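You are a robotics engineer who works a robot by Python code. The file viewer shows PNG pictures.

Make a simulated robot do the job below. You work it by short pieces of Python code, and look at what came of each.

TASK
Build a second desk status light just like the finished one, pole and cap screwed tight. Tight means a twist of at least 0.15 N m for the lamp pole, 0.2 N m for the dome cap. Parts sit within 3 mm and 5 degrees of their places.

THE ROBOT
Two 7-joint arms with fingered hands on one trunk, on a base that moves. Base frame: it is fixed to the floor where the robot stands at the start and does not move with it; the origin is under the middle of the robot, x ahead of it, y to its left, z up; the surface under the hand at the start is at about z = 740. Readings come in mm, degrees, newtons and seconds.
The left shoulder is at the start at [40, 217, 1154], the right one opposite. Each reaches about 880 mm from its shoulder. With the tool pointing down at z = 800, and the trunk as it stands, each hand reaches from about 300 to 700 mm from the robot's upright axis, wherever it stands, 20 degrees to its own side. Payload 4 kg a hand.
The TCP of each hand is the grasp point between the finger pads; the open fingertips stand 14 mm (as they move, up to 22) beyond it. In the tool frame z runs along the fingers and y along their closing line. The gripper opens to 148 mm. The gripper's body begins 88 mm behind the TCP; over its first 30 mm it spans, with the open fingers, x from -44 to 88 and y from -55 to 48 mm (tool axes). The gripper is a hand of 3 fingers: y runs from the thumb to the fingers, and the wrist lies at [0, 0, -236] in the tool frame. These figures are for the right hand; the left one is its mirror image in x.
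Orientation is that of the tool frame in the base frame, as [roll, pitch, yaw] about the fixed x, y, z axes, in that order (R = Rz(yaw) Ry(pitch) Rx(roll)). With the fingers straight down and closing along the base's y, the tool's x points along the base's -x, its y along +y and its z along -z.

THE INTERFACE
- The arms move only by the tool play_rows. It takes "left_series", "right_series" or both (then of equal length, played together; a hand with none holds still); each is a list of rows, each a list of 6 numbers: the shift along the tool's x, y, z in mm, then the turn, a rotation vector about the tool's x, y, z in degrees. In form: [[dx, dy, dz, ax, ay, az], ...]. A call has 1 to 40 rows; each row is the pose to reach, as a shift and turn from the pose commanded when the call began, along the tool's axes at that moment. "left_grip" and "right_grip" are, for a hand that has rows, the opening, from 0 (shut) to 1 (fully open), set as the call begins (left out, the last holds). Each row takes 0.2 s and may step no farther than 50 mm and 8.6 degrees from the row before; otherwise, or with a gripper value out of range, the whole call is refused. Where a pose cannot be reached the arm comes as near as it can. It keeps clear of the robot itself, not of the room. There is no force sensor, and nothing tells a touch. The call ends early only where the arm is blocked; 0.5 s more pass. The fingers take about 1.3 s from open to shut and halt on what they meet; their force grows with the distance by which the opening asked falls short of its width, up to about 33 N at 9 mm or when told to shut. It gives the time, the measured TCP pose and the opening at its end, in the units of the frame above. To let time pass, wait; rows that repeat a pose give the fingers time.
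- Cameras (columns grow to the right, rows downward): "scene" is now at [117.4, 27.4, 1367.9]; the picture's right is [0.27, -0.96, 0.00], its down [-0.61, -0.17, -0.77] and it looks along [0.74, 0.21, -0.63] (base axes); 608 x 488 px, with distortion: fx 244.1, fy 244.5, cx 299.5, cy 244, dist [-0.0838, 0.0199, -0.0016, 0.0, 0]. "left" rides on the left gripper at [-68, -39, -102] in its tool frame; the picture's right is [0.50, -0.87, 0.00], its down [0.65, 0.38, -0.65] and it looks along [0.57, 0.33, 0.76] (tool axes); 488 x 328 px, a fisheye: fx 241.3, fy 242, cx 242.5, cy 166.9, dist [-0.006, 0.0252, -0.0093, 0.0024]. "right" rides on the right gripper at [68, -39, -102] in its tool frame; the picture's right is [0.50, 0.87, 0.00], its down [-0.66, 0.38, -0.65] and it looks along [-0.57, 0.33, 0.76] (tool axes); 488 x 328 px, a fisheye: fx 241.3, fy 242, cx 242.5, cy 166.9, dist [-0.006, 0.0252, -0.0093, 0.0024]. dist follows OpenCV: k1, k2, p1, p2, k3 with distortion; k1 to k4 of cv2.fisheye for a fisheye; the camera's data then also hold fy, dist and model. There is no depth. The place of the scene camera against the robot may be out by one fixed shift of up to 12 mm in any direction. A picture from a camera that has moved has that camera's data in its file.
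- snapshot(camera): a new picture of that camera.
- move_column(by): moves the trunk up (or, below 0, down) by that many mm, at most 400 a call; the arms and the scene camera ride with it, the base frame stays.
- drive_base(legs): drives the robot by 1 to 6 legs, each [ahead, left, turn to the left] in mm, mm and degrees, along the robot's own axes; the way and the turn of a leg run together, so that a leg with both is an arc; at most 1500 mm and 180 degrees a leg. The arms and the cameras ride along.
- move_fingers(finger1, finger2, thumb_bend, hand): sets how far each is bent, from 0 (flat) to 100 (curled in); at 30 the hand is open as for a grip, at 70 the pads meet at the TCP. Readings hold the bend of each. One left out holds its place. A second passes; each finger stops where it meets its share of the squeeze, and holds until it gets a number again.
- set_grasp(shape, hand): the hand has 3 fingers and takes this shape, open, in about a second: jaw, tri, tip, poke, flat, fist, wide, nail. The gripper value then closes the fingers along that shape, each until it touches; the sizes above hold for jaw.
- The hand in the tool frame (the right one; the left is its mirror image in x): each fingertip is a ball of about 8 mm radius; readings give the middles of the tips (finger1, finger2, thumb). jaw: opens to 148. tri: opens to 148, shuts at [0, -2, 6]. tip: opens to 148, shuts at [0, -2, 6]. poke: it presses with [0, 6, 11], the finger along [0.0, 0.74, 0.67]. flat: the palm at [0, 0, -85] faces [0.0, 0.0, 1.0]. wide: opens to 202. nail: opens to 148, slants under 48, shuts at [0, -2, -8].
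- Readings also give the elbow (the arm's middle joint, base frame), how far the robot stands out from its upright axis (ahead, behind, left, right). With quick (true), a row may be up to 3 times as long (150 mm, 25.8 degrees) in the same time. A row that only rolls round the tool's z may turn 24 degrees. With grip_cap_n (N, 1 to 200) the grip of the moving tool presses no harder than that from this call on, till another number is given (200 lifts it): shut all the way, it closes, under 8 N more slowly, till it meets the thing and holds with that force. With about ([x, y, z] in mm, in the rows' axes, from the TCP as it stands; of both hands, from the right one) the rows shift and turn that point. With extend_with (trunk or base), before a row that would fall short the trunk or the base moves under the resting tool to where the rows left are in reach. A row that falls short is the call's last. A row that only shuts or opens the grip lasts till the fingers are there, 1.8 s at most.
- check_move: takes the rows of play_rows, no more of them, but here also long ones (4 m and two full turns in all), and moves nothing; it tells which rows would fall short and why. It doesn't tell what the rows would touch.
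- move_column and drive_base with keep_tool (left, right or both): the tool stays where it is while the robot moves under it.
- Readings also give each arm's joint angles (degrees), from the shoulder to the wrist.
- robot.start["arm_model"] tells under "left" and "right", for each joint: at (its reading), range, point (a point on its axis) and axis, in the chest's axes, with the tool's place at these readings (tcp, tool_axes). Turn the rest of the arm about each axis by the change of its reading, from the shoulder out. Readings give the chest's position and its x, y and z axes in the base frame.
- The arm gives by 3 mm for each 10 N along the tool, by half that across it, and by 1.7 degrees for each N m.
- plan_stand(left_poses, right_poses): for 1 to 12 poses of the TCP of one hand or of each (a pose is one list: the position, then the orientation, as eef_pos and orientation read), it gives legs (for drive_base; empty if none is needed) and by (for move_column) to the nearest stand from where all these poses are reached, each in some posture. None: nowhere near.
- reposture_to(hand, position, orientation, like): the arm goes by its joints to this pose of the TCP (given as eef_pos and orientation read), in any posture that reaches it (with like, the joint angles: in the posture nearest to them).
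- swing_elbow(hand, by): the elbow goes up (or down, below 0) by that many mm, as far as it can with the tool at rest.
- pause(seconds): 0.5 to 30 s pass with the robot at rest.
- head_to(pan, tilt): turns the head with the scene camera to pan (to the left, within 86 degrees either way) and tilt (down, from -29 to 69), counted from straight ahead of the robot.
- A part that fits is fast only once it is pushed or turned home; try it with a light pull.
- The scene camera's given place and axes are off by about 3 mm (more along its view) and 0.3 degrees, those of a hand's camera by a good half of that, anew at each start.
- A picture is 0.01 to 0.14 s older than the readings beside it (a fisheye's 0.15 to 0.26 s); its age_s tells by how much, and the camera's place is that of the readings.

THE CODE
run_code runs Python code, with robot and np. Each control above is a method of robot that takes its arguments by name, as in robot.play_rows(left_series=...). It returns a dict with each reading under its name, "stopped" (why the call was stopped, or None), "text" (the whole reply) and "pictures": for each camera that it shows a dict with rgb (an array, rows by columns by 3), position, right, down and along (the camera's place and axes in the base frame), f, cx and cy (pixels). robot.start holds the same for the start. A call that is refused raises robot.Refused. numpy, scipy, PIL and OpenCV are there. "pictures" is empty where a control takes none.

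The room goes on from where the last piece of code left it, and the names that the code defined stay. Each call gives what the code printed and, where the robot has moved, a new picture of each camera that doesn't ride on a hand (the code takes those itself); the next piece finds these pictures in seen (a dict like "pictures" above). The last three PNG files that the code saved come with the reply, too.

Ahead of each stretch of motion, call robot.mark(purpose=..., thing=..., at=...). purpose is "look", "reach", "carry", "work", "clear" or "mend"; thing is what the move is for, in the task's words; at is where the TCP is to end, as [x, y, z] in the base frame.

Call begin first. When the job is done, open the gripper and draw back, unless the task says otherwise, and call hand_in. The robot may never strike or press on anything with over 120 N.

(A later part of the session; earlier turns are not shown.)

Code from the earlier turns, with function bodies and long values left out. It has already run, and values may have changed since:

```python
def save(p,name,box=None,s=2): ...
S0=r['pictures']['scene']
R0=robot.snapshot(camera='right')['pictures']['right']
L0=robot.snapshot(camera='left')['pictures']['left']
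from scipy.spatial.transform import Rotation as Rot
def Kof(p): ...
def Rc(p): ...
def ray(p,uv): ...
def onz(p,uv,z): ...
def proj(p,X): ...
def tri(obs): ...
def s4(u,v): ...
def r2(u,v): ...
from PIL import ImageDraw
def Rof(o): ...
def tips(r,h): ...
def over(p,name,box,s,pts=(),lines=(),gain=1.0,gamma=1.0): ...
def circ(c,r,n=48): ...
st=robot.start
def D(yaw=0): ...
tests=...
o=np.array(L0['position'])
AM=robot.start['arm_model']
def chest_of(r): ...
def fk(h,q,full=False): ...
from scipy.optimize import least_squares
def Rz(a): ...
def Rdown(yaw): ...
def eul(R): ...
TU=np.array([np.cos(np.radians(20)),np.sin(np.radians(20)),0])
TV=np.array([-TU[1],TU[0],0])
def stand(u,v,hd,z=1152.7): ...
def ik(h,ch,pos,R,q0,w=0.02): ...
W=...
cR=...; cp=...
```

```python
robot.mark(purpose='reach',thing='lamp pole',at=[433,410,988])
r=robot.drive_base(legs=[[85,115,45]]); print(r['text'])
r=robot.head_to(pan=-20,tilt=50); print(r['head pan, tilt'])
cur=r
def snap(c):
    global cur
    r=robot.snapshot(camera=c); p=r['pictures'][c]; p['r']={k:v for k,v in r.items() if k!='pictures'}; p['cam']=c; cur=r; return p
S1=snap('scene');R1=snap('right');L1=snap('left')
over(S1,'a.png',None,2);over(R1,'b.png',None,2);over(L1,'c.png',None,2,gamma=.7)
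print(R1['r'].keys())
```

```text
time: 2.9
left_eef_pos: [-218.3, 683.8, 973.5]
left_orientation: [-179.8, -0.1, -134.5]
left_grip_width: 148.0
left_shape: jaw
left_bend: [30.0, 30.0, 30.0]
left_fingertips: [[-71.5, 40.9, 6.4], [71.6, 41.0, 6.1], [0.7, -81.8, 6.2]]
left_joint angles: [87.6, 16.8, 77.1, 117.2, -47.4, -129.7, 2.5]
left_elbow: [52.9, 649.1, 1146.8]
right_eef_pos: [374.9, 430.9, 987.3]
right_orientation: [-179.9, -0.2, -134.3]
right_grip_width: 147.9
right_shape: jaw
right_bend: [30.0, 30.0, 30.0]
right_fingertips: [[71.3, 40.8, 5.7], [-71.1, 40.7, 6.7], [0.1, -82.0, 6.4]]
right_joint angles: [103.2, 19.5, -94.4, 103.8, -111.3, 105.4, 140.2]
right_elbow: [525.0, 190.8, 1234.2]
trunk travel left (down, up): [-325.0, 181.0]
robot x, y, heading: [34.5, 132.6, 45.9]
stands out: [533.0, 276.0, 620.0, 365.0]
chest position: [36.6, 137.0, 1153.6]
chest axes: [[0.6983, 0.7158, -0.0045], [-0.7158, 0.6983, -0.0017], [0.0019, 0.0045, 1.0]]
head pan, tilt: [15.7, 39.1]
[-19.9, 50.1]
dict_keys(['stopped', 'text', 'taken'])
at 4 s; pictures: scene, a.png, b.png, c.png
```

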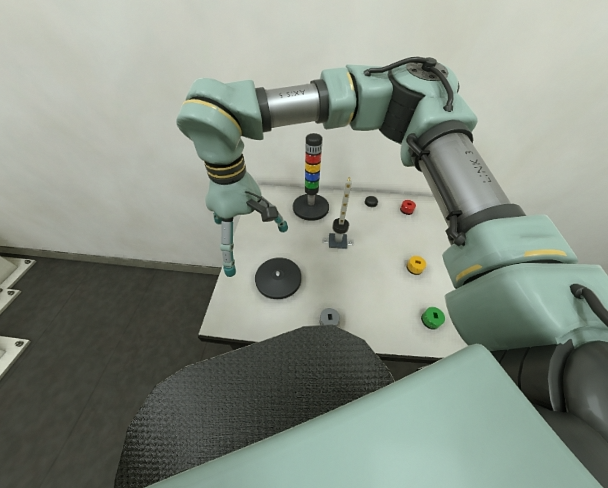

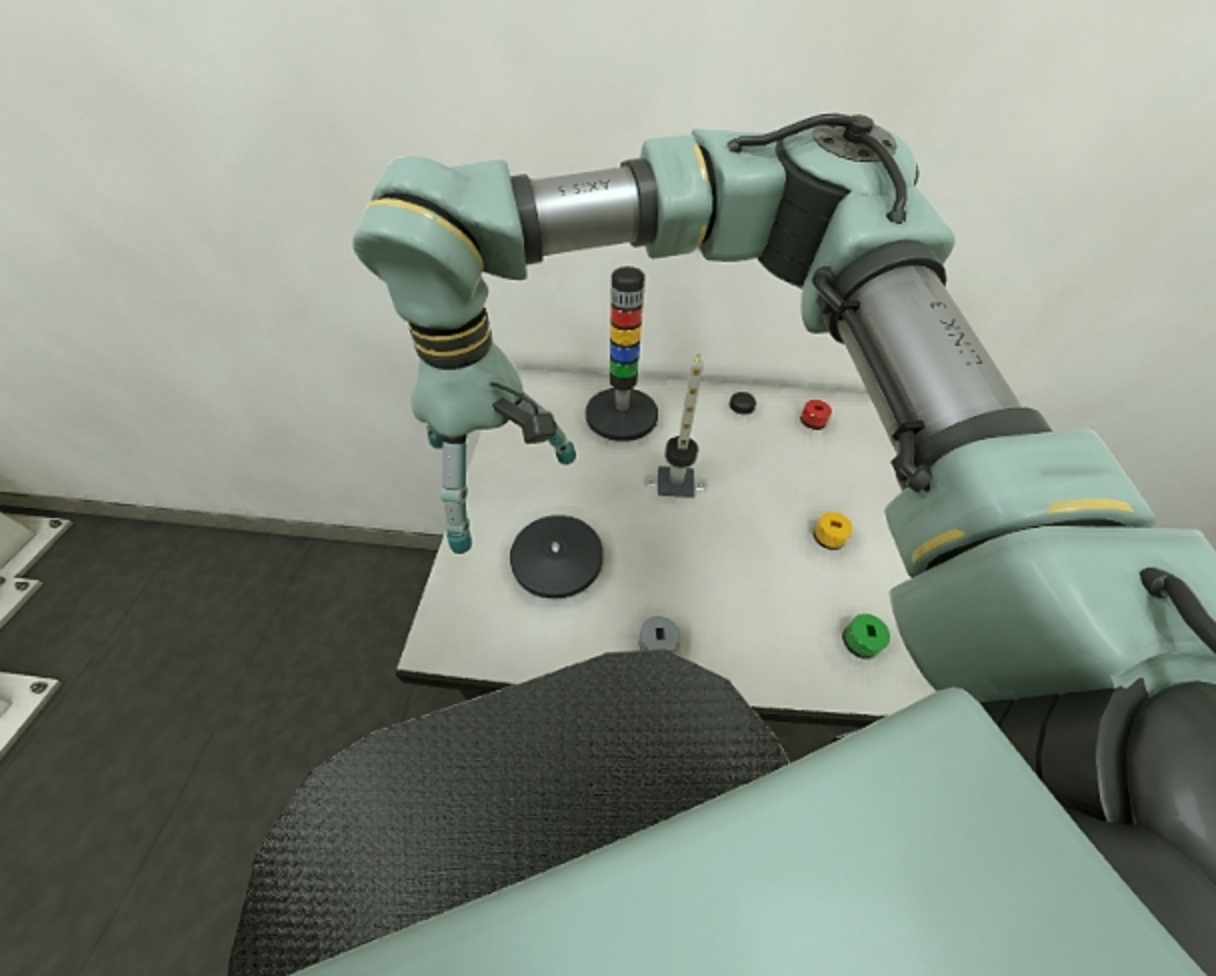

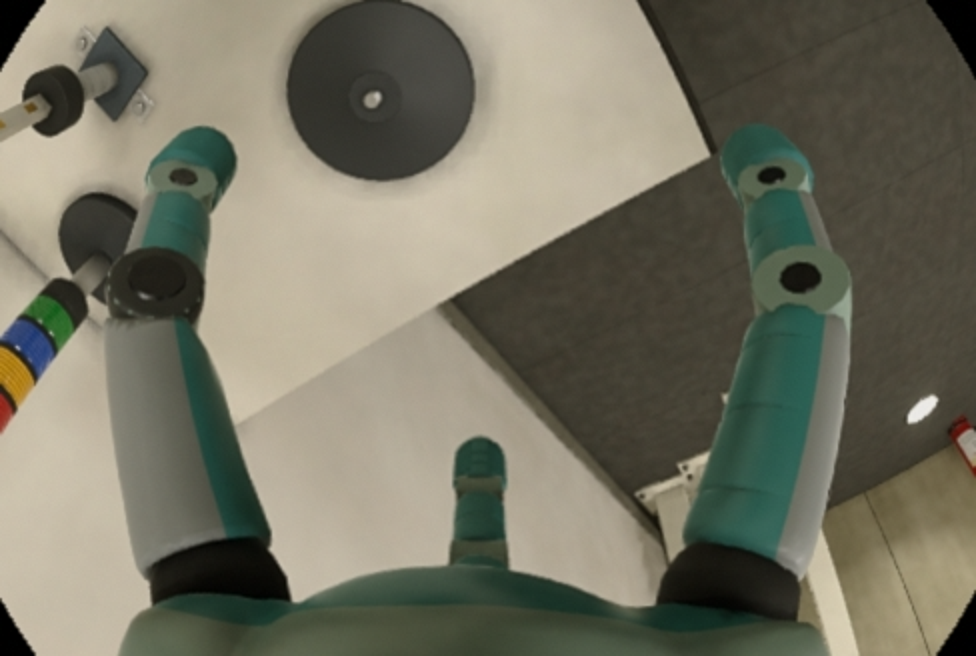

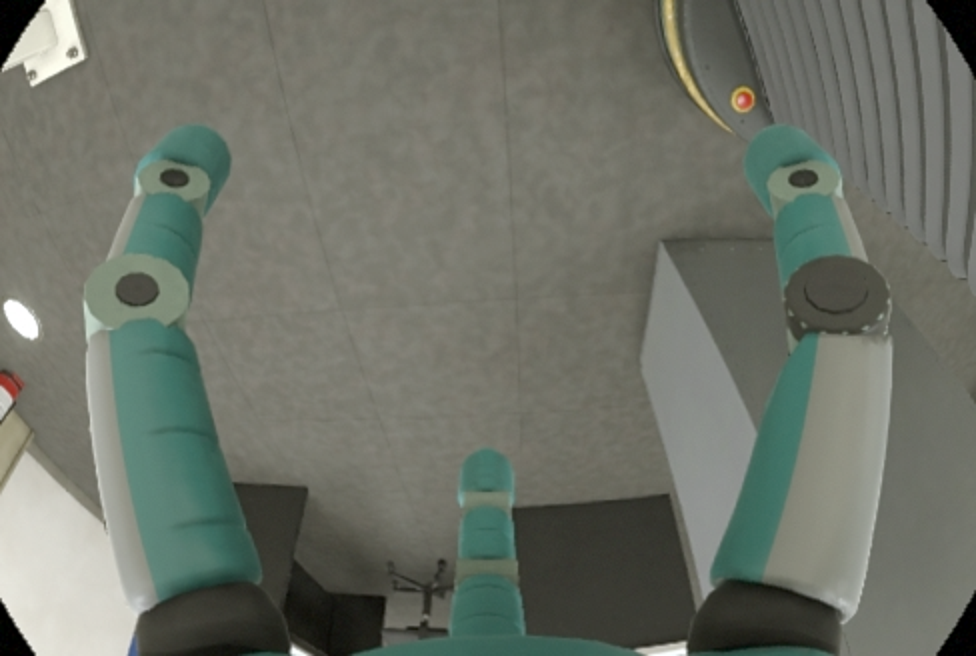

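```python
cur=r
def snap(c):
    rr=robot.snapshot(camera=c); p=rr['pictures'][c]; p['r']={k:v for k,v in cur.items() if k!='pictures'}; p['cam']=c; return p
for p,c,rr in [(S0,'scene',st),(R0,'right',st),(L0,'left',st),(S1,'scene',r),(R1,'right',r),(L1,'left',r)]:
    p['r']={k:v for k,v in rr.items() if k!='pictures'}; p['cam']=c
def zoom(p,name,box,s,step=10,**kw):
    box=tuple(int(round(b)) for b in box)
    im=over(p,None,box,s,**kw); d=ImageDraw.Draw(im)
    for u in range((box[0]//step+1)*step,box[2],step):
        x=(u-box[0]+.5)*s-.5; d.line([x,0,x,8],fill=(255,0,0)); d.text((x+2,8),str(u),fill=(255,0,0))
    for v in range((box[1]//step+1)*step,box[3],step):
        y=(v-box[1]+.5)*s-.5; d.line([0,y,8,y],fill=(255,0,0)); d.text((9,y-4),str(v),fill=(255,0,0))
    if name: im.save(name)
    return im
zoom(R1,'a.png',(0,0,100,90),10,gamma=.8)
zoom(R1,'b.png',(135,0,245,100),10,gamma=.6)
zoom(S1,'c.png',(290,125,390,260),8,gamma=.8)
print(S1['position'],R1['position'])
```

```text
[ 127.5  189.3 1350.8] [ 355.2  354.7 1090. ]
at 4 s; pictures: a.png, b.png, c.png
```

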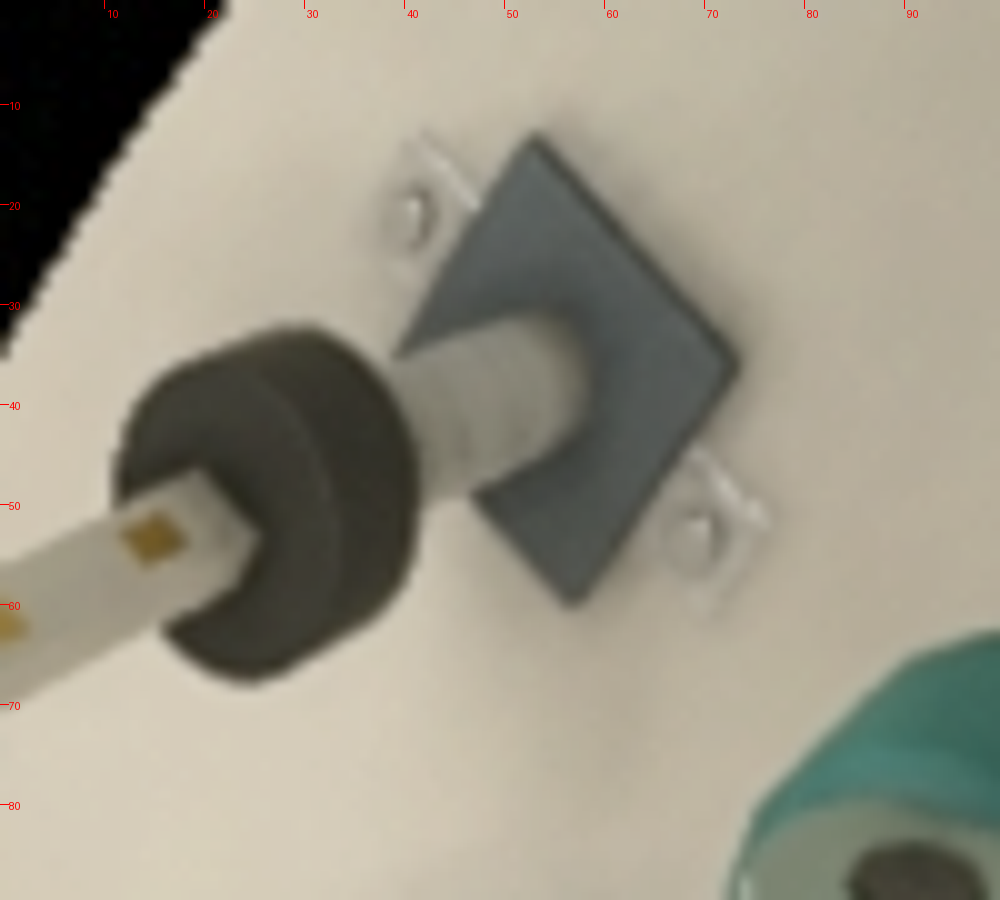

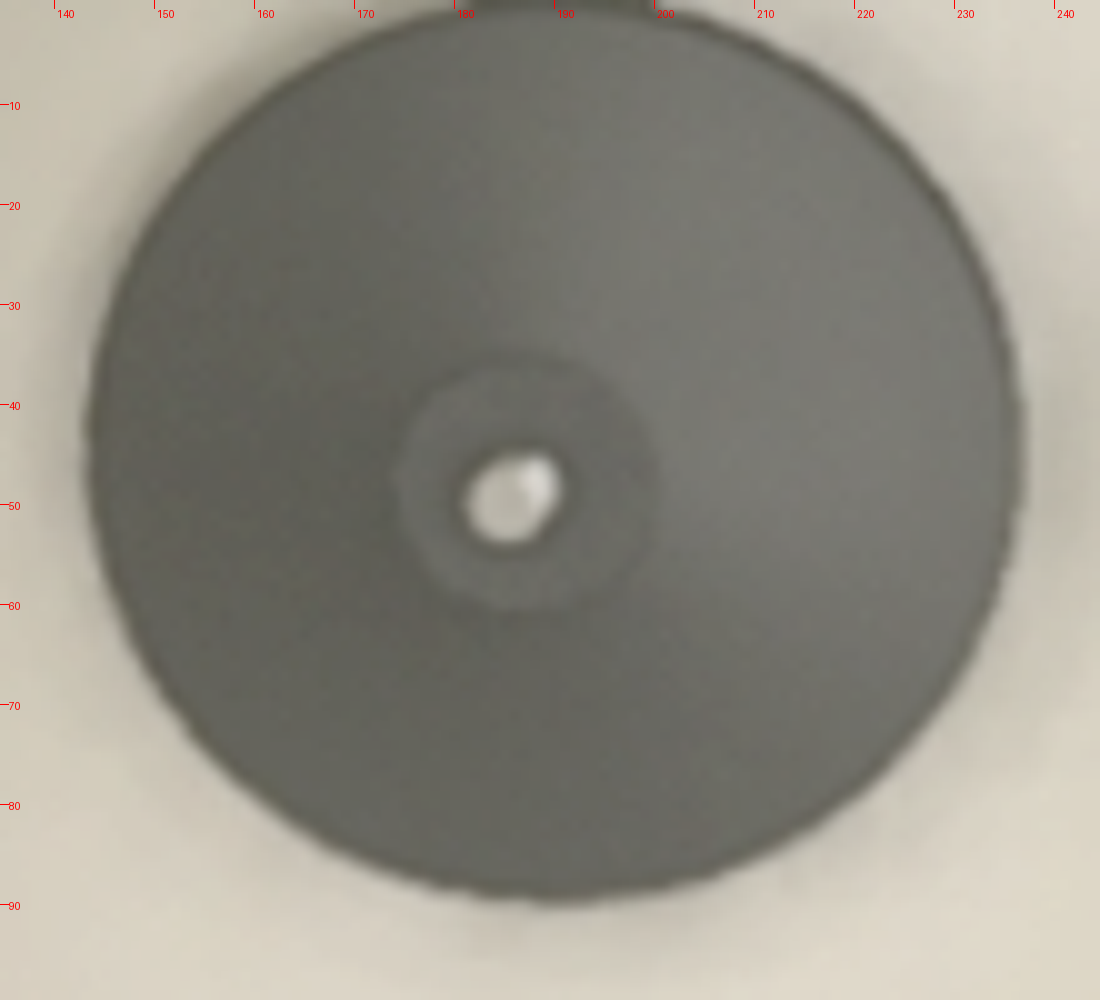

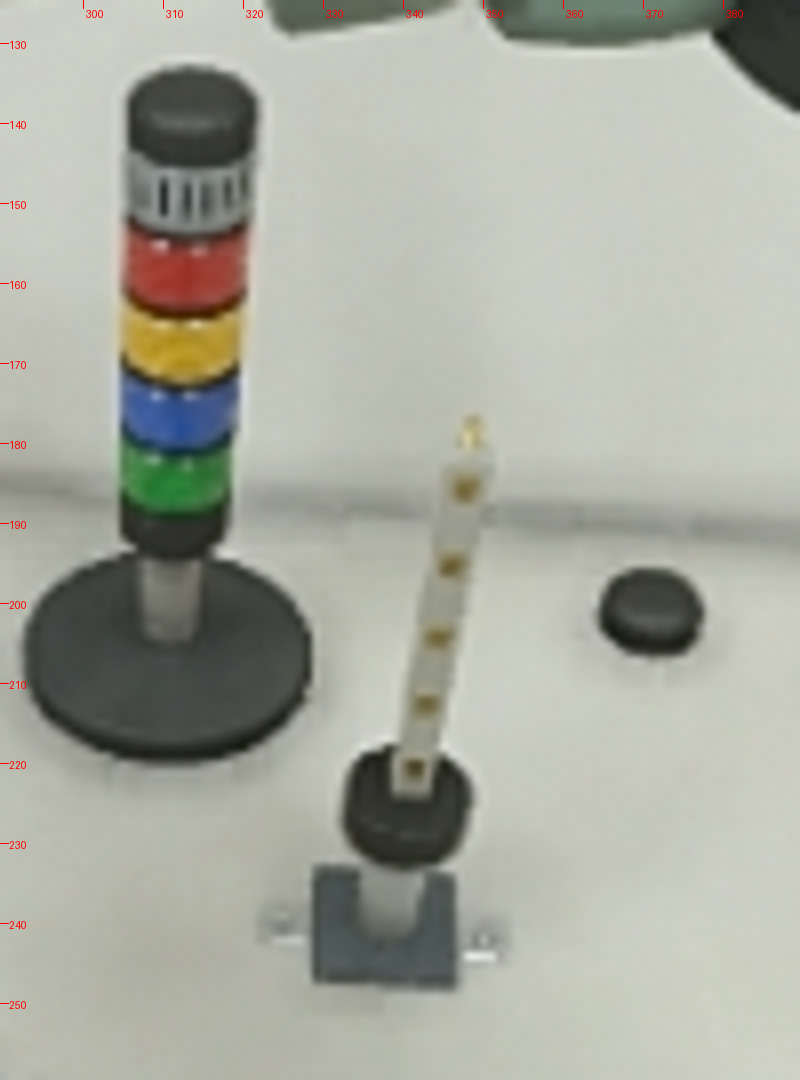

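```python
def pose(r,h): return np.array(r[h+'_eef_pos'],float),Rof(r[h+'_orientation'])
def camtool(p):
    t,R=pose(p['r'],p['cam']); return R.T@(np.array(p['position'])-t), R.T@Rc(p)
np.set_printoptions(precision=2,suppress=True,linewidth=170)
for p in [R0,R1,L0,L1]:
    a,b=camtool(p); print(a,Rot.from_matrix(b).as_euler('zxz',degrees=True))
def Z(x0,y0,s): return lambda x,y:(x0+(x+.5)/s-.5,y0+(y+.5)/s-.5)
zR1=Z(0,0,10);zS1=Z(290,125,8);zS0=Z(205,175,9);zR0=Z(280,180,8)
OBS={'A':[(R1,zR1(533,140)),(S1,zS1(457,985)),(S0,zS0(628,961)),(R0,zR0(270,139))],
'B':[(R1,zR1(733,369)),(S1,zS1(313,978)),(S0,zS0(476,969)),(R0,zR0(447,155))],
'C':[(R1,zR1(572,608)),(S1,zS1(313,866)),(S0,zS0(478,857))],
'D':[(S1,zS1(457,876)),(S0,zS0(628,852)),(R0,zR0(198,270))],
'br':[(R1,zR1(412,217)),(S1,zS1(484,941)),(S0,zS0(658,910)),(R0,zR0(188,196))],
'bl':[(R1,zR1(695,538)),(S1,zS1(281,926)),(S0,zS0(444,920)),(R0,zR0(447,212))],
'L1':[(R1,zR1(153,540)),(S1,zS1(415,769)),(S0,zS0(529,736)),(R0,zR0(403,483))],
'L2':[(S1,zS1(426,704)),(S0,zS0(519,668)),(R0,zR0(430,589))],
'L3':[(S1,zS1(437,637)),(S0,zS0(510,597)),(R0,zR0(459,700))],
'L4':[(S1,zS1(451,564)),(S0,zS0(499,524))],
'L5':[(S1,zS1(465,488)),(S0,zS0(489,444))],
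'stud':[(R1,(185.05,49.85)),(S0,Z(170,285,9)(313,246)),(S1,(277.3,272.3))],
'tc':[(R1,r2(712,153)),(L0,r2(568,72)),(S1,r2(398,668))],
'green':[(S0,s4(778,684)),(R0,r2(459,175)),(S1,r2(871,631))],
'yellow':[(S0,s4(713,499)),(R0,r2(445,351)),(S1,r2(836,524))],
'red':[(S0,s4(684,299)),(R0,r2(404,492)),(S1,r2(818,408))],
'blue':[(S0,s4(946,712)),(R0,r2(310,115))],
'grey':[(S0,Z(170,285,9)(753,561)),(S1,r2(660,633))]}
CAL={'scene':np.zeros(9),'right':np.zeros(6),'left':np.zeros(6)}
def corr(p,cal=None,dp=None):
    cal=CAL if cal is None else cal
    c=cal[p['cam']]; R=Rc(p); o=np.array(p['position'],float)+R@c[:3]
    if p['cam']=='scene': o=o+Rz(p['r']['robot x, y, heading'][2])@c[6:9]
    R=R@Rot.from_rotvec(np.radians(c[3:6])).as_matrix()
    if dp is not None: o=o+dp[:3]; R=Rot.from_rotvec(np.radians(dp[3:])).as_matrix()@R
    q=dict(p); q.update(position=o,right=R[:,0],down=R[:,1],along=R[:,2]); return q
def bundle(OBS,extra=None,sig=0.4):
    names=list(OBS); pics=[]
    for n in names:
        for p,_ in OBS[n]:
            if not any(p is q for q in pics): pics.append(p)
    idx=lambda p:[i for i,q in enumerate(pics) if q is p][0]
    x0=np.r_[np.zeros(21+6*len(pics)),np.concatenate([tri(OBS[n])[0] for n in names])]
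    def un(x):
        cal={'scene':x[:9],'right':x[9:15],'left':x[15:21]}; dp=x[21:21+6*len(pics)].reshape(-1,6)
        return cal,dp,dict(zip(names,x[21+6*len(pics):].reshape(-1,3)))
    def res(x):
        cal,dp,X=un(x); cs=[corr(p,cal,dp[i]) for i,p in enumerate(pics)]
        o=[cal['scene']/[2,2,3,.25,.25,.25,6,6,6],cal['right']/[1.2,1.2,1.8,.15,.15,.15],cal['left']/[1.2,1.2,1.8,.15,.15,.15],(dp/[.3,.3,.3,.05,.05,.05]).ravel()]
        for n in names:
            for p,uv in OBS[n]: o.append((proj(cs[idx(p)],X[n])-uv)/sig)
        if extra: o.append(extra(X))
        return np.concatenate(o)
    s=least_squares(res,x0,loss='soft_l1',f_scale=2); cal,dp,X=un(s.x)
    for n in names: print(n,X[n],[tuple(np.round(proj(corr(p,cal,dp[idx(p)]),X[n])-uv,1).tolist()) for p,uv in OBS[n]])
    print(cal); return cal,X
def ex(X):
    o=[(X[a][2]-X['A'][2])/.3 for a in 'BCD']+[(X[a][2]-X['green'][2])/.5 for a in ['yellow','red','blue','grey']]
    o+=[(X['L%d'%i][k]-X['L1'][k])/.5 for i in range(2,6) for k in (0,1)]
    return np.array(o)
cal,X=bundle(OBS,ex)
```

```text
[  69.18  -37.4  -101.48] [ 179.95   40.8  -119.92]
[  67.48  -38.6  -103.02] [-179.95   40.81 -120.09]
[ -66.69  -37.96 -101.35] [179.93  40.89 119.97]
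[ -68.93  -38.4  -102.95] [-179.73   40.89  119.75]
A [644.63 261.74 737.87] [(-0.4, -0.0), (-0.1, 0.1), (-0.2, -0.0), (0.1, -0.2)]
B [624.88 316.42 737.83] [(-0.0, -0.2), (0.0, -0.3), (-0.1, 0.1), (0.1, 0.1)]
C [680.47 337.31 737.91] [(0.1, 0.3), (0.1, 0.2), (0.3, 0.3)]
D [700.94 281.45 737.92] [(-0.4, 0.2), (-0.0, -0.1), (-0.3, -0.1)]
br [677.11 259.11 735.2 ] [(0.2, -0.0), (0.2, -0.5), (0.3, -0.3), (0.2, -0.2)]
bl [646.61 338.62 736.89] [(0.8, -0.3), (0.1, -0.4), (0.1, -0.0), (-0.2, 0.7)]
L1 [657.39 297.29 835.3 ] [(0.0, 0.1), (0.0, -0.1), (-0.2, -0.1), (0.1, -0.2)]
L2 [657.43 297.27 867.97] [(0.1, 0.0), (-0.1, -0.1), (0.1, -0.1)]
L3 [657.29 297.39 900.1 ] [(0.2, 0.0), (-0.1, -0.1), (-0.1, -0.1)]
L4 [657.37 297.35 931.85] [(0.1, 0.2), (0.0, -0.2)]
L5 [657.38 297.33 963.87] [(0.1, 0.1), (0.0, -0.1)]
stud [445.34 406.58 773.13] [(-0.2, -0.1), (-0.3, 0.2), (-0.1, 0.1)]
tc [210.14 506.52 747.28] [(-0.0, 0.2), (0.0, -0.0), (0.1, 0.1)]
green [506.47 -23.92 765.51] [(-0.1, 0.1), (-0.1, -0.0), (-0.2, -0.0)]
yellow [662.66  45.14 765.54] [(-0.0, 0.2), (-0.1, 0.1), (-0.1, -0.0)]
red [921.91 113.22 765.4 ] [(0.1, 0.6), (0.1, 0.7), (0.1, 0.1)]
blue [ 513.28 -138.26  765.5 ] [(0.2, -0.0), (0.1, 0.0)]
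grey [389.7  225.81 765.54] [(0.2, -0.1), (-0.3, 0.1)]
{'scene': array([ 0.65, -0.09, -0.7 ,  0.06,  0.12,  0.37,  0.39, -3.04,  3.44]), 'right': array([ 0.36,  0.44,  1.47, -0.26,  0.1 ,  0.05]), 'left': array([ 0.29, -0.  , -0.13,  0.  ,  0.02,  0.01])}
at 4 s; pictures: none, as the robot has not moved
```

```python
CAL=cal
from scipy.spatial.transform import Slerp
from scipy.interpolate import CubicSpline,PchipInterpolator
CMD={h:pose(cur,h) for h in ['left','right']}
def rows_from(h,poses):
    t0,R0_=CMD[h]; return [list(map(float,np.r_[R0_.T@(t-t0),Rot.from_matrix(R0_.T@R).as_rotvec(degrees=True)])) for t,R in poses]
def yawof(R): return np.degrees(np.arctan2(-R[0,1],R[1,1]))
def path(h,way,step=40,astep=8.0,n=None,ease=True):
    # way: list of (pos, R); smooth path from the commanded pose through them
    Ps=np.array([CMD[h][0]]+[np.array(w[0],float) for w in way]); Rs=Rot.from_matrix([CMD[h][1]]+[w[1] for w in way])
    da=np.degrees((Rs[:-1].inv()*Rs[1:]).magnitude()); dl=np.linalg.norm(np.diff(Ps,axis=0),axis=1)
    s=np.r_[0,np.cumsum(np.maximum(np.maximum(dl/step,da/astep),1e-3))]
    fp=PchipInterpolator(s,Ps) if len(way)>1 else (lambda x:Ps[0]+np.outer(x/s[-1],Ps[1]-Ps[0])); fr=Slerp(s,Rs)
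    N=n or max(1,int(np.ceil(s[-1]))+(2 if ease and s[-1]>2 else 0))
    while True:
        k=np.arange(1,N+1); w=np.ones(N)
        if ease and N>=4: w[0]=.5;w[-1]=.35;w[-2]=.7
        x=np.minimum(np.cumsum(w)/w.sum()*s[-1],s[-1])
        P=fp(x);R=fr(x); PP=np.r_[Ps[:1],P]; RR=Rot.concatenate([Rs[0],R])
        if np.linalg.norm(np.diff(PP,axis=0),axis=1).max()<49.5 and np.degrees((RR[:-1].inv()*RR[1:]).magnitude()).max()<8.55: break
        N+=1
    return list(zip(P,R.as_matrix()))
LOG=[]
def show(r,hs=('left','right')):
    print('t',r['time'],'stopped',r['stopped'],'chest z',r['chest position'][2])
    for h in hs:
        t,R=pose(r,h); print(' ',h,t,'err',t-CMD[h][0],'rot err',Rot.from_matrix(R@CMD[h][1].T).as_rotvec(degrees=True),'yaw',round(yawof(R),1),'w',r[h+'_grip_width'],'q',r[h+'_joint angles'],'el',r[h+'_elbow'])
def play(left=None,right=None,quiet=False,**kw):
    global cur
    a={}
    if left and right:
        n=max(len(left),len(right)); left=left+[left[-1]]*(n-len(left)); right=right+[right[-1]]*(n-len(right))
    if left: a['left_series']=rows_from('left',left)
    if right: a['right_series']=rows_from('right',right)
    r=robot.play_rows(**a,**kw); cur=r
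    if left: CMD['left']=left[-1]
    if right: CMD['right']=right[-1]
    LOG.append(({k:v for k,v in r.items() if k!='pictures'},dict(CMD)))
    extra=[l for l in r['text'].split('\n') if not any(l.startswith(k) for k in r.keys())]
    if extra: print(extra)
    if not quiet or r['stopped']: show(r,[h for h,v in (('left',left),('right',right)) if v])
    return r
def check(left=None,right=None):
    a={}
    if left: a['left_series']=rows_from('left',left)
    if right: a['right_series']=rows_from('right',right)
    print(robot.check_move(**a)['text'])
def Rtilt(az,tilt,roll=0):
    f=Rz(az)@[1,0,0];u=np.array([0,0,1.]);t=np.radians(tilt)
    z=f*np.sin(t)-u*np.cos(t);y=-f*np.cos(t)-u*np.sin(t)
    return np.c_[np.cross(y,z),y,z]@Rz(roll)
POLE=np.array([662.7,299.2]);BASE=np.array([445.3,406.6])
pr=path('right',[([480,385,1040],Rdown(70)),([*POLE,1045],Rdown(110))]);print(len(pr));check(right=pr)
ch=chest_of(cur); q=cur['right_joint angles']
for t,R in pr: q,e,el=ik('right',ch,t,R,q)
print(q,e,el)
rng=np.random.default_rng(0)
for az in [-20,-40]:
  HP=np.r_[BASE-50*(Rz(az)@[1,0,0])[:2],765]
  for q0 in [(20,30,-30,85,0,60,0),(20,30,-30,85,0,-60,0),(20,30,-30,85,-90,60,90),(20,30,-30,85,90,-60,-90),(20,30,-30,85,90,60,90),(20,30,-30,85,-90,-60,90)]:
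    q,e,el=ik('left',ch,HP,Rtilt(az,45),q0); print(az,q.round(),round(e,1),el.round())
```

```text
11
every row is in reach
right fingertips at the last pose, as now bent (base frame): [[649.0, 217.0, 1040.0], [600.0, 351.0, 1040.0], [740.0, 326.0, 1040.0]]
[ 116.78   42.65 -114.37   76.16 -104.87  108.79   20.01] 0.25067673899013737 [ 563.02   37.9  1272.78]
-20 [  45.   26.  -73.  107. -151.   60.   -8.] 0.0 [-17. 585. 922.]
-20 [  86.   19. -130.  107.   16.  -28.  -90.] 0.0 [  84.  629. 1108.]
-20 [  21.  -22.   49.   55. -163.  114.  171.] 213.9 [ 88. 331. 836.]
-20 [  32.   20.  -54.  107.   65.  -74. -165.] 0.0 [-26. 530. 868.]
-20 [  92.   12. -141.  107.  162.   28.  103.] 0.2 [ 117.  612. 1144.]
-20 [  76.   25. -115.  107. -160.   34.   44.] 0.2 [  46.  636. 1056.]
-40 [  47.   24.  -65.   92. -123.   65.  -52.] 0.0 [  3. 584. 928.]
-40 [  80.   23. -118.   92.  -80.   19.  -39.] 0.0 [  61.  636. 1080.]
-40 [  19.  -22.   39.   63. -163.  114.  171.] 202.7 [ 86. 324. 835.]
-40 [  95.   10. -146.   92.   61.   13. -160.] 0.3 [ 127.  605. 1158.]
-40 [  89.   17. -133.   92.  162.   -7.  101.] 0.0 [  94.  626. 1125.]
-40 [  91.   15. -137.   92. -161.   -7.   67.] 0.0 [ 104.  620. 1136.]
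at 4 s; pictures: scene
```

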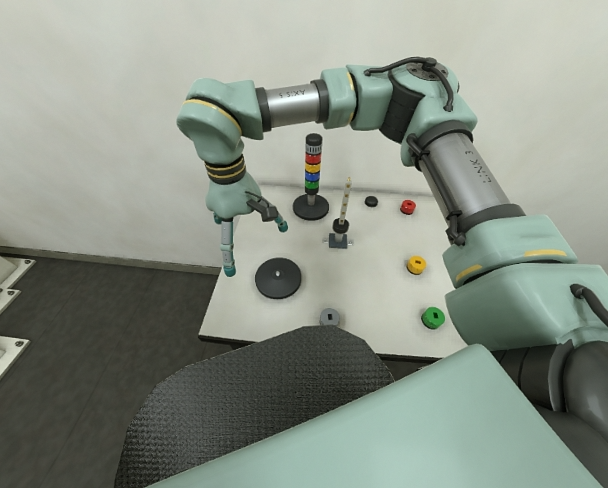

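```python
robot.mark(purpose='reach',thing='lamp pole',at=[662.7,299.2,925])
play(right=pr,right_grip=0.8)
R2=snap('right');S2=snap('scene')
print(camtool(R2)[0])
def box3(c,a,b,yaw,z0,z1):
    R=Rz(yaw);cs=[np.r_[c,0]+R@[sx*a/2,sy*b/2,0] for sx,sy in [(1,1),(1,-1),(-1,-1),(-1,1),(1,1)]]
    L=[np.array([q+[0,0,z] for q in cs]) for z in (z0,z1)]
    return L+[np.array([q+[0,0,z] for z in np.linspace(z0,z1,8)]) for q in cs[:4]]
over(R2,'a.png',None,2)
uv=proj(corr(R2),[*POLE,900])
zoom(corr(R2),'b.png',(uv[0]-60,0,uv[0]+60,140),8,lines=box3(POLE,11,16,20,819.3,979.3)+[circ([*POLE,819.3],24)])
```

```text
t 7.7 stopped None chest z 1154.0
  right [ 661.6  299.3 1045.3] err [-1.1  0.1  0.3] rot err [-0.15 -0.16  0.3 ] yaw 110.3 w 116.7 q [117.2, 43.5, -113.7, 77.9, -105.7, 109.5, 20.5] el [562.5, 34.4, 1272.4]
[  66.92  -38.89 -102.9 ]
at 8 s; pictures: scene, a.png, b.png
```

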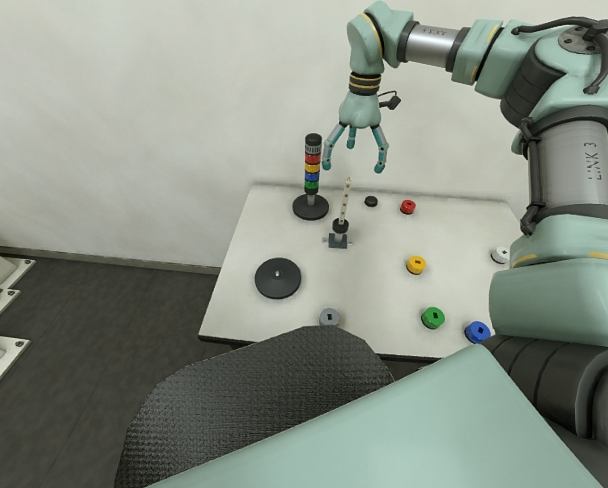

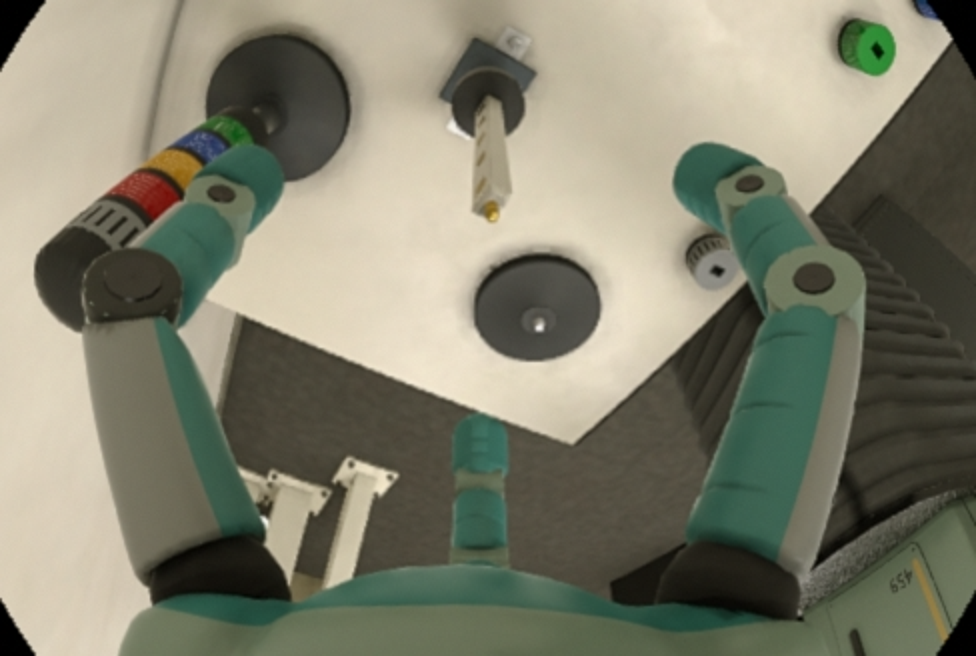

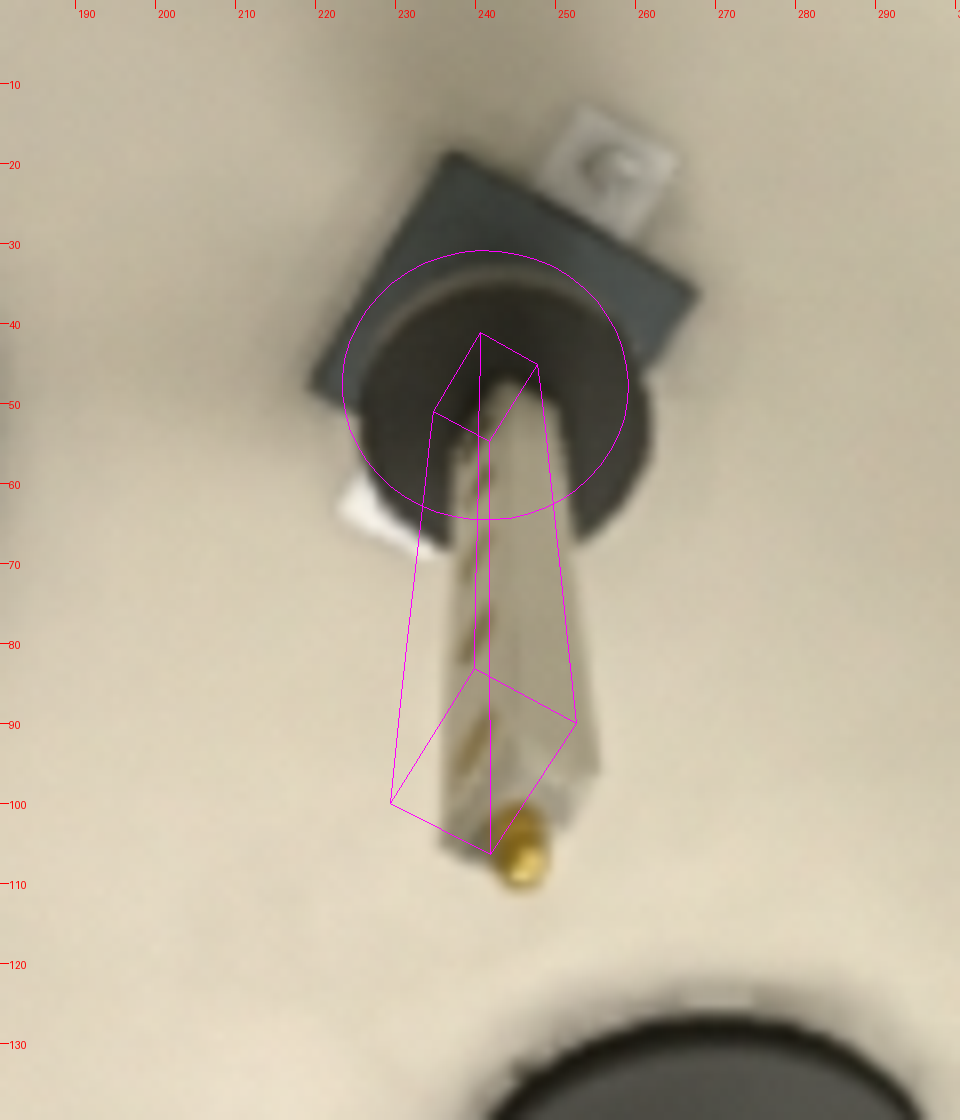

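```python
R2b=snap('right'); print(R2b['position'],R2['position'],R2b['age_s'],R2['age_s'],np.abs(R2b['rgb'].astype(float)-R2['rgb']).mean())
R2=R2b
u0=int(round(uv[0]-60));print(u0)
zoom(R2,'a.png',(210,5,280,120),9,gamma=.8)
zoom(R2,'b.png',(230,105,380,230),7,gamma=.7)
zoom(S2,'c.png',(240,230,520,350),4,step=20)
```

```text
[ 721.   250.3 1148.5] [ 721.   250.3 1148.5] 0.244 0.244 3.0100418166066905
181
at 8 s; pictures: a.png, b.png, c.png
```

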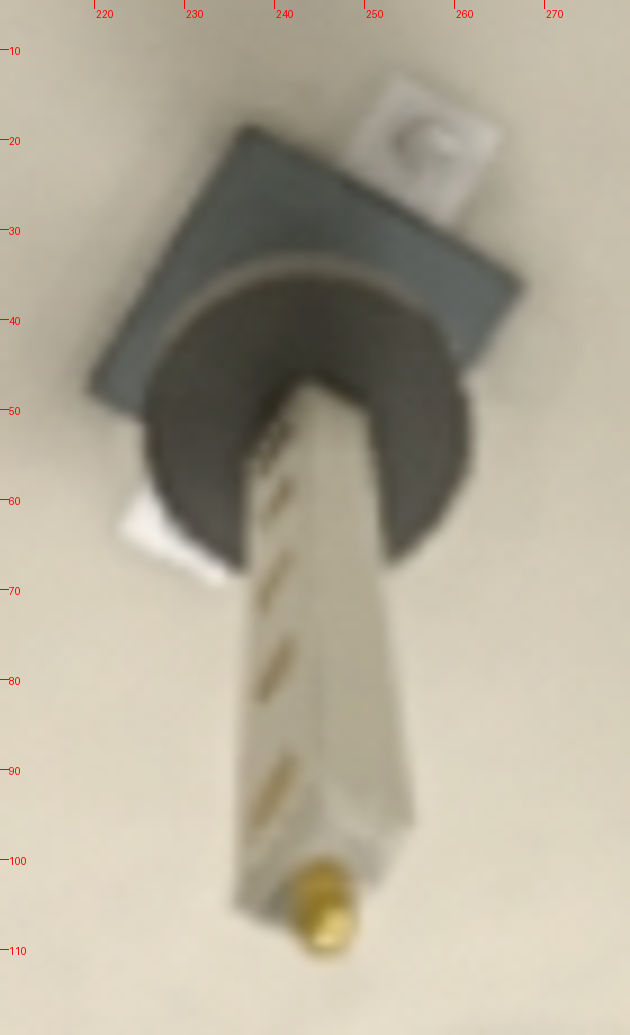

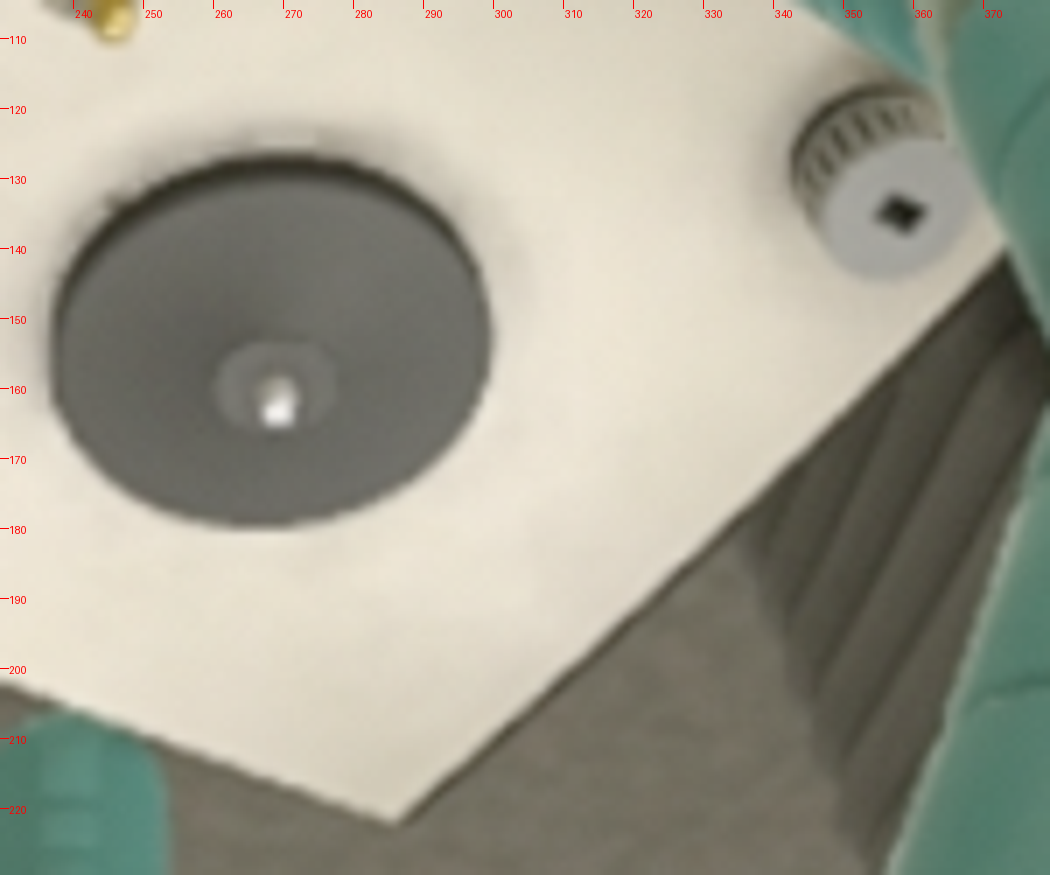

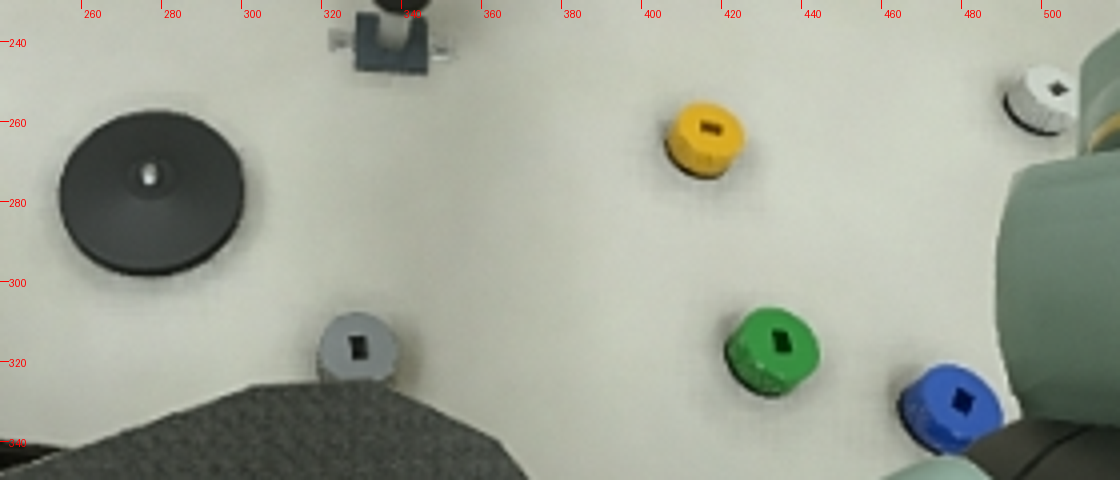

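```python
za=Z(210,5,9);zb=Z(230,105,7);zc=Z(240,230,4)
OBS['D'].append((R2,za(247,127)));OBS['A'].append((R2,za(527,288)));OBS['C'].append((R2,za(86,389)));OBS['br'].append((R2,za(428,149)))
OBS['stud'].append((R2,zb(277,411)));OBS['grey'].append((R2,zb(901,214)));OBS['green'].append((R2,r2(877.5,50)))
OBS['tc']=[(R1,r2(712,153)),(S1,r2(398,668)),(R2,zb(396,825))]
OBS['blue'].append((S2,zc(963,402)));OBS['green'].append((S2,zc(782,341)));OBS['yellow'].append((S2,zc(711,128)));OBS['grey'].append((S2,zc(359,347)))
OBS['top']=[(R2,za(325,926)),(S1,zS1(473,422)),(S0,zS0(483,377))]
cal,X=bundle(OBS,ex); CAL=cal
print(np.mean([X[k] for k in 'ABCD'],0))
```

```text
A [638.37 260.1  742.25] [(-0.4, -0.3), (-0.2, 0.1), (-0.3, -0.0), (0.3, -0.1), (-0.2, -0.1)]
B [619.04 314.38 742.19] [(-0.0, -0.3), (-0.0, -0.4), (-0.1, -0.0), (0.1, 0.1)]
C [674.21 334.92 742.25] [(-0.1, 0.2), (0.2, 0.1), (0.3, 0.2), (-0.0, 0.2)]
D [693.61 279.65 742.34] [(-0.5, 0.3), (-0.1, -0.0), (-0.1, -0.2), (-0.0, -0.3)]
br [669.94 257.63 740.23] [(0.2, -0.3), (0.0, -0.5), (0.1, -0.3), (0.6, -0.1), (-0.1, -0.3)]
bl [640.7  336.46 740.94] [(0.8, -0.3), (0.1, -0.5), (0.1, -0.1), (-0.2, 0.7)]
L1 [651.77 295.58 838.34] [(-0.0, 0.0), (-0.1, -0.1), (-0.2, -0.1), (0.1, -0.2)]
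L2 [651.81 295.55 870.85] [(0.0, 0.0), (-0.0, -0.1), (0.1, -0.1)]
L3 [651.69 295.67 902.79] [(0.1, 0.0), (-0.1, -0.1), (-0.1, -0.0)]
L4 [651.75 295.65 934.51] [(0.0, 0.2), (0.1, -0.2)]
L5 [651.75 295.63 966.37] [(0.0, 0.1), (0.1, -0.1)]
stud [442.46 404.83 774.24] [(-0.0, 0.3), (-0.1, 0.1), (-0.1, -0.0), (0.5, -0.2)]
tc [206.71 505.93 745.38] [(-0.4, 0.4), (-0.1, 0.3), (0.9, 0.0)]
green [501.25 -24.16 771.8 ] [(0.1, -0.1), (-0.3, 0.0), (0.1, -0.1), (-0.4, 0.5), (-0.0, 0.2)]
yellow [655.    44.71 771.72] [(0.0, 0.2), (0.1, 0.3), (0.0, 0.1), (0.2, 0.1)]
red [911.11 112.4  771.64] [(0.1, 0.6), (0.2, 1.2), (0.2, 0.2)]
blue [ 507.61 -136.75  771.83] [(0.0, -0.0), (-0.1, -0.2), (-0.2, -0.2)]
grey [384.41 223.13 771.97] [(0.3, -0.1), (-0.1, 0.2), (-0.3, -0.0), (-0.0, 0.1)]
top [656.46 297.47 988.47] [(-0.0, 0.0), (0.2, 0.1), (-0.0, 0.0)]
{'scene': array([ 1.89,  0.5 , -1.19, -0.03,  0.11,  0.27, -0.84, -1.55,  4.47]), 'right': array([ 1.88, -0.76, -0.94, -0.2 ,  0.2 ,  0.08]), 'left': array([-0.,  0.,  0., -0., -0.,  0.])}
[656.31 297.26 742.26]
at 8 s; pictures: none, as the robot has not moved
```

```python
POLE=np.array([656.4,297.4]);BASE=np.array([442.5,404.8])
pr=path('right',[([*POLE,1010],Rdown(110)),([*POLE,925],Rdown(110))],step=30)
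play(right=pr,right_grip=0.35)
R3=snap('right');S3=snap('scene');print(camtool(R3)[0])
over(corr(R3),'a.png',None,2,lines=box3(POLE,10,14,20,822.5,975)+[circ([*POLE,822.5],24)],pts=list(tips(cur,'right')))
zoom(corr(S3),'b.png',(305,120,405,255),8,pts=list(tips(cur,'right')))
print(cur['right_fingertips'],cur['right_bend'])
```

```text
t 9.5 stopped None chest z 1154.0
  right [656.8 296.3 925.9] err [ 0.4 -1.1  0.9] rot err [-0.19 -0.07  0.2 ] yaw 110.2 w 52.4 q [103.6, 46.8, -111.2, 84.7, -108.7, 95.6, 31.8] el [578.1, 25.5, 1207.0]
[  65.62  -37.79 -102.17]
[[28.8, 17.2, 6.0], [-28.8, 17.3, 5.7], [0.2, -33.5, 5.2]] [56.0, 56.0, 56.0]
at 9 s; pictures: scene, a.png, b.png
```

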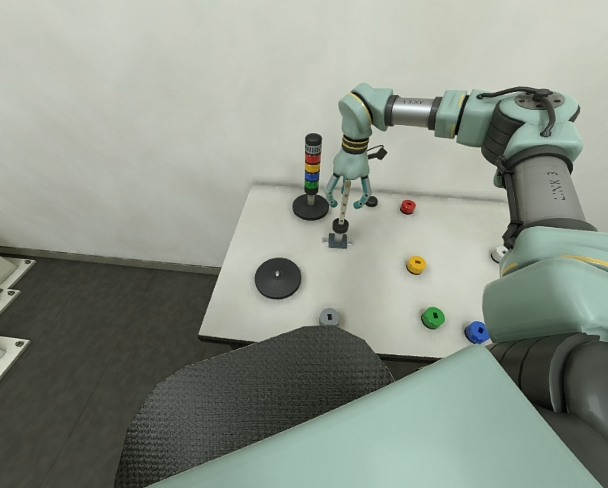

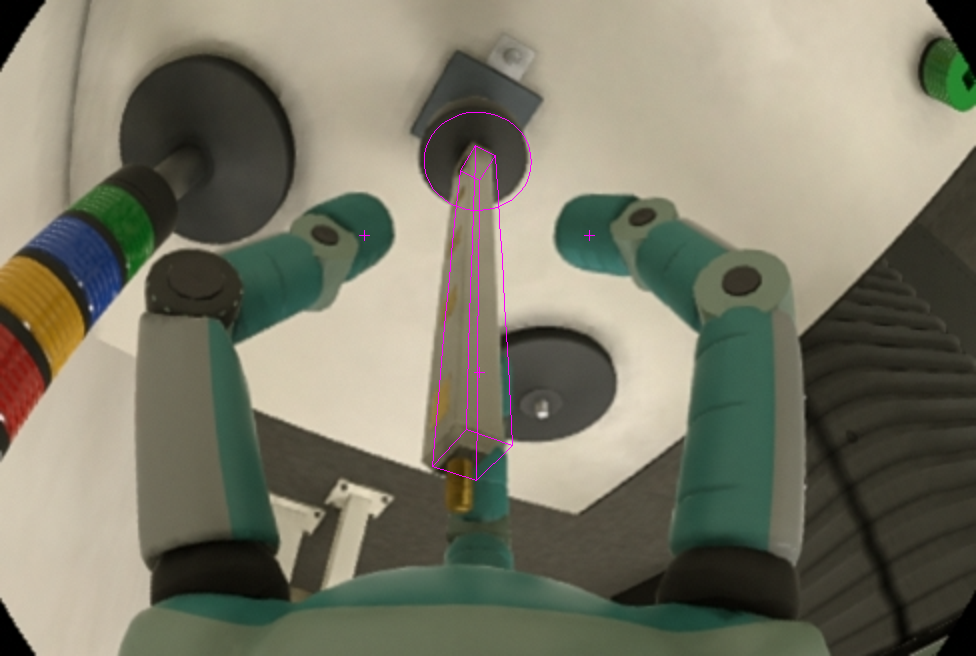

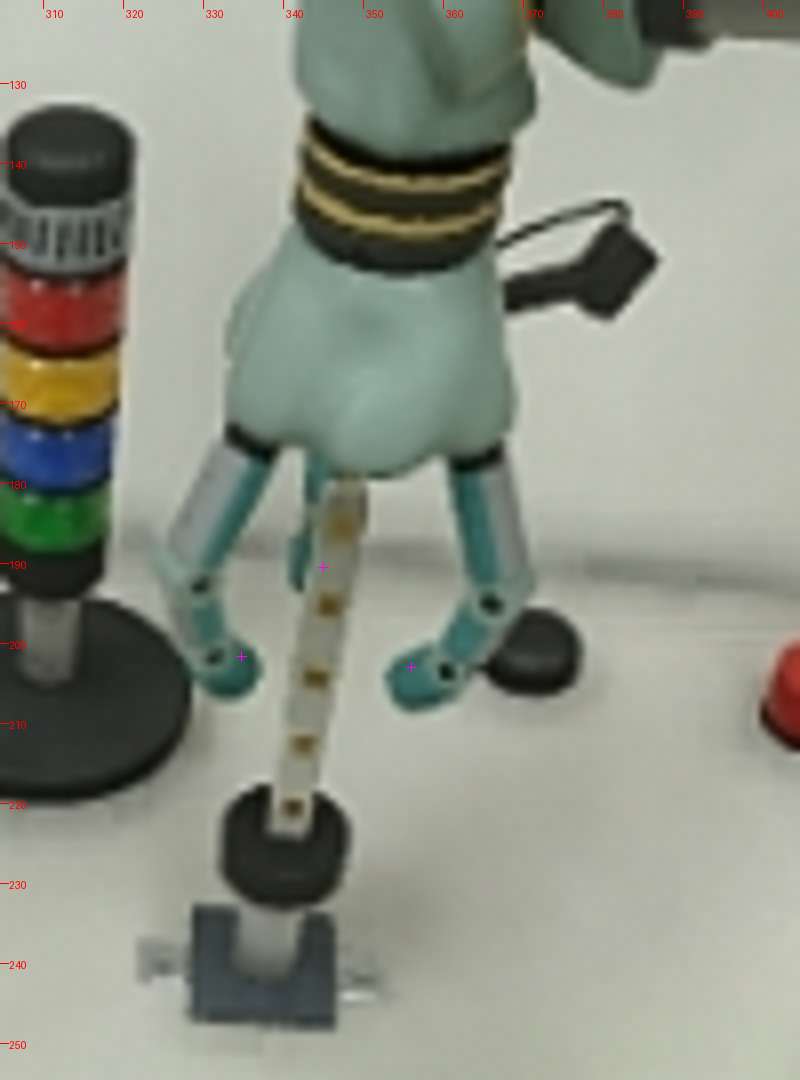

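```python
zoom(R3,'a.png',(195,10,285,110),9,gamma=.8)
zoom(R3,'b.png',(200,150,320,280),8,gamma=.8)
def toolfromcam(p):
    s=1 if p['cam']=='right' else -1
    a=np.array([-s*68,39,102.]);a/=np.linalg.norm(a)
    th=np.radians(40.85); hz=np.array([-s*np.cos(np.radians(30)),np.sin(np.radians(30)),0])
    al=hz*np.sin(th)+np.array([0,0,np.cos(th)]); rt=np.array([.5,s*np.cos(np.radians(30)),0]); dn=np.cross(al,rt)
    M=np.c_[rt,dn,al]; R=Rc(p)@M.T
    return np.array(p['position'])-R@np.array([s*67.5,-39,-102.]),R
for p in [R0,R1,R2,R3]:
    t,R=toolfromcam(p); print(t,np.array(eul(R)),p['r']['right_eef_pos'],p['r']['right_orientation'])
```

```text
[450.09 -35.74 987.11] [-179.95   -0.13  179.96] [451.8, -37.2, 987.7] [-180.0, -0.1, -180.0]
[374.28 429.96 987.76] [-179.91   -0.15 -134.24] [374.7, 429.7, 986.8] [-179.9, -0.1, -134.3]
[ 661.14  299.9  1046.34] [-180.     -0.14  -69.75] [661.6, 299.3, 1045.3] [-179.9, -0.2, -69.7]
[655.03 297.73 926.09] [180.    -0.18 -69.85] [656.8, 296.3, 925.9] [180.0, -0.2, -69.8]
at 9 s; pictures: a.png, b.png
```

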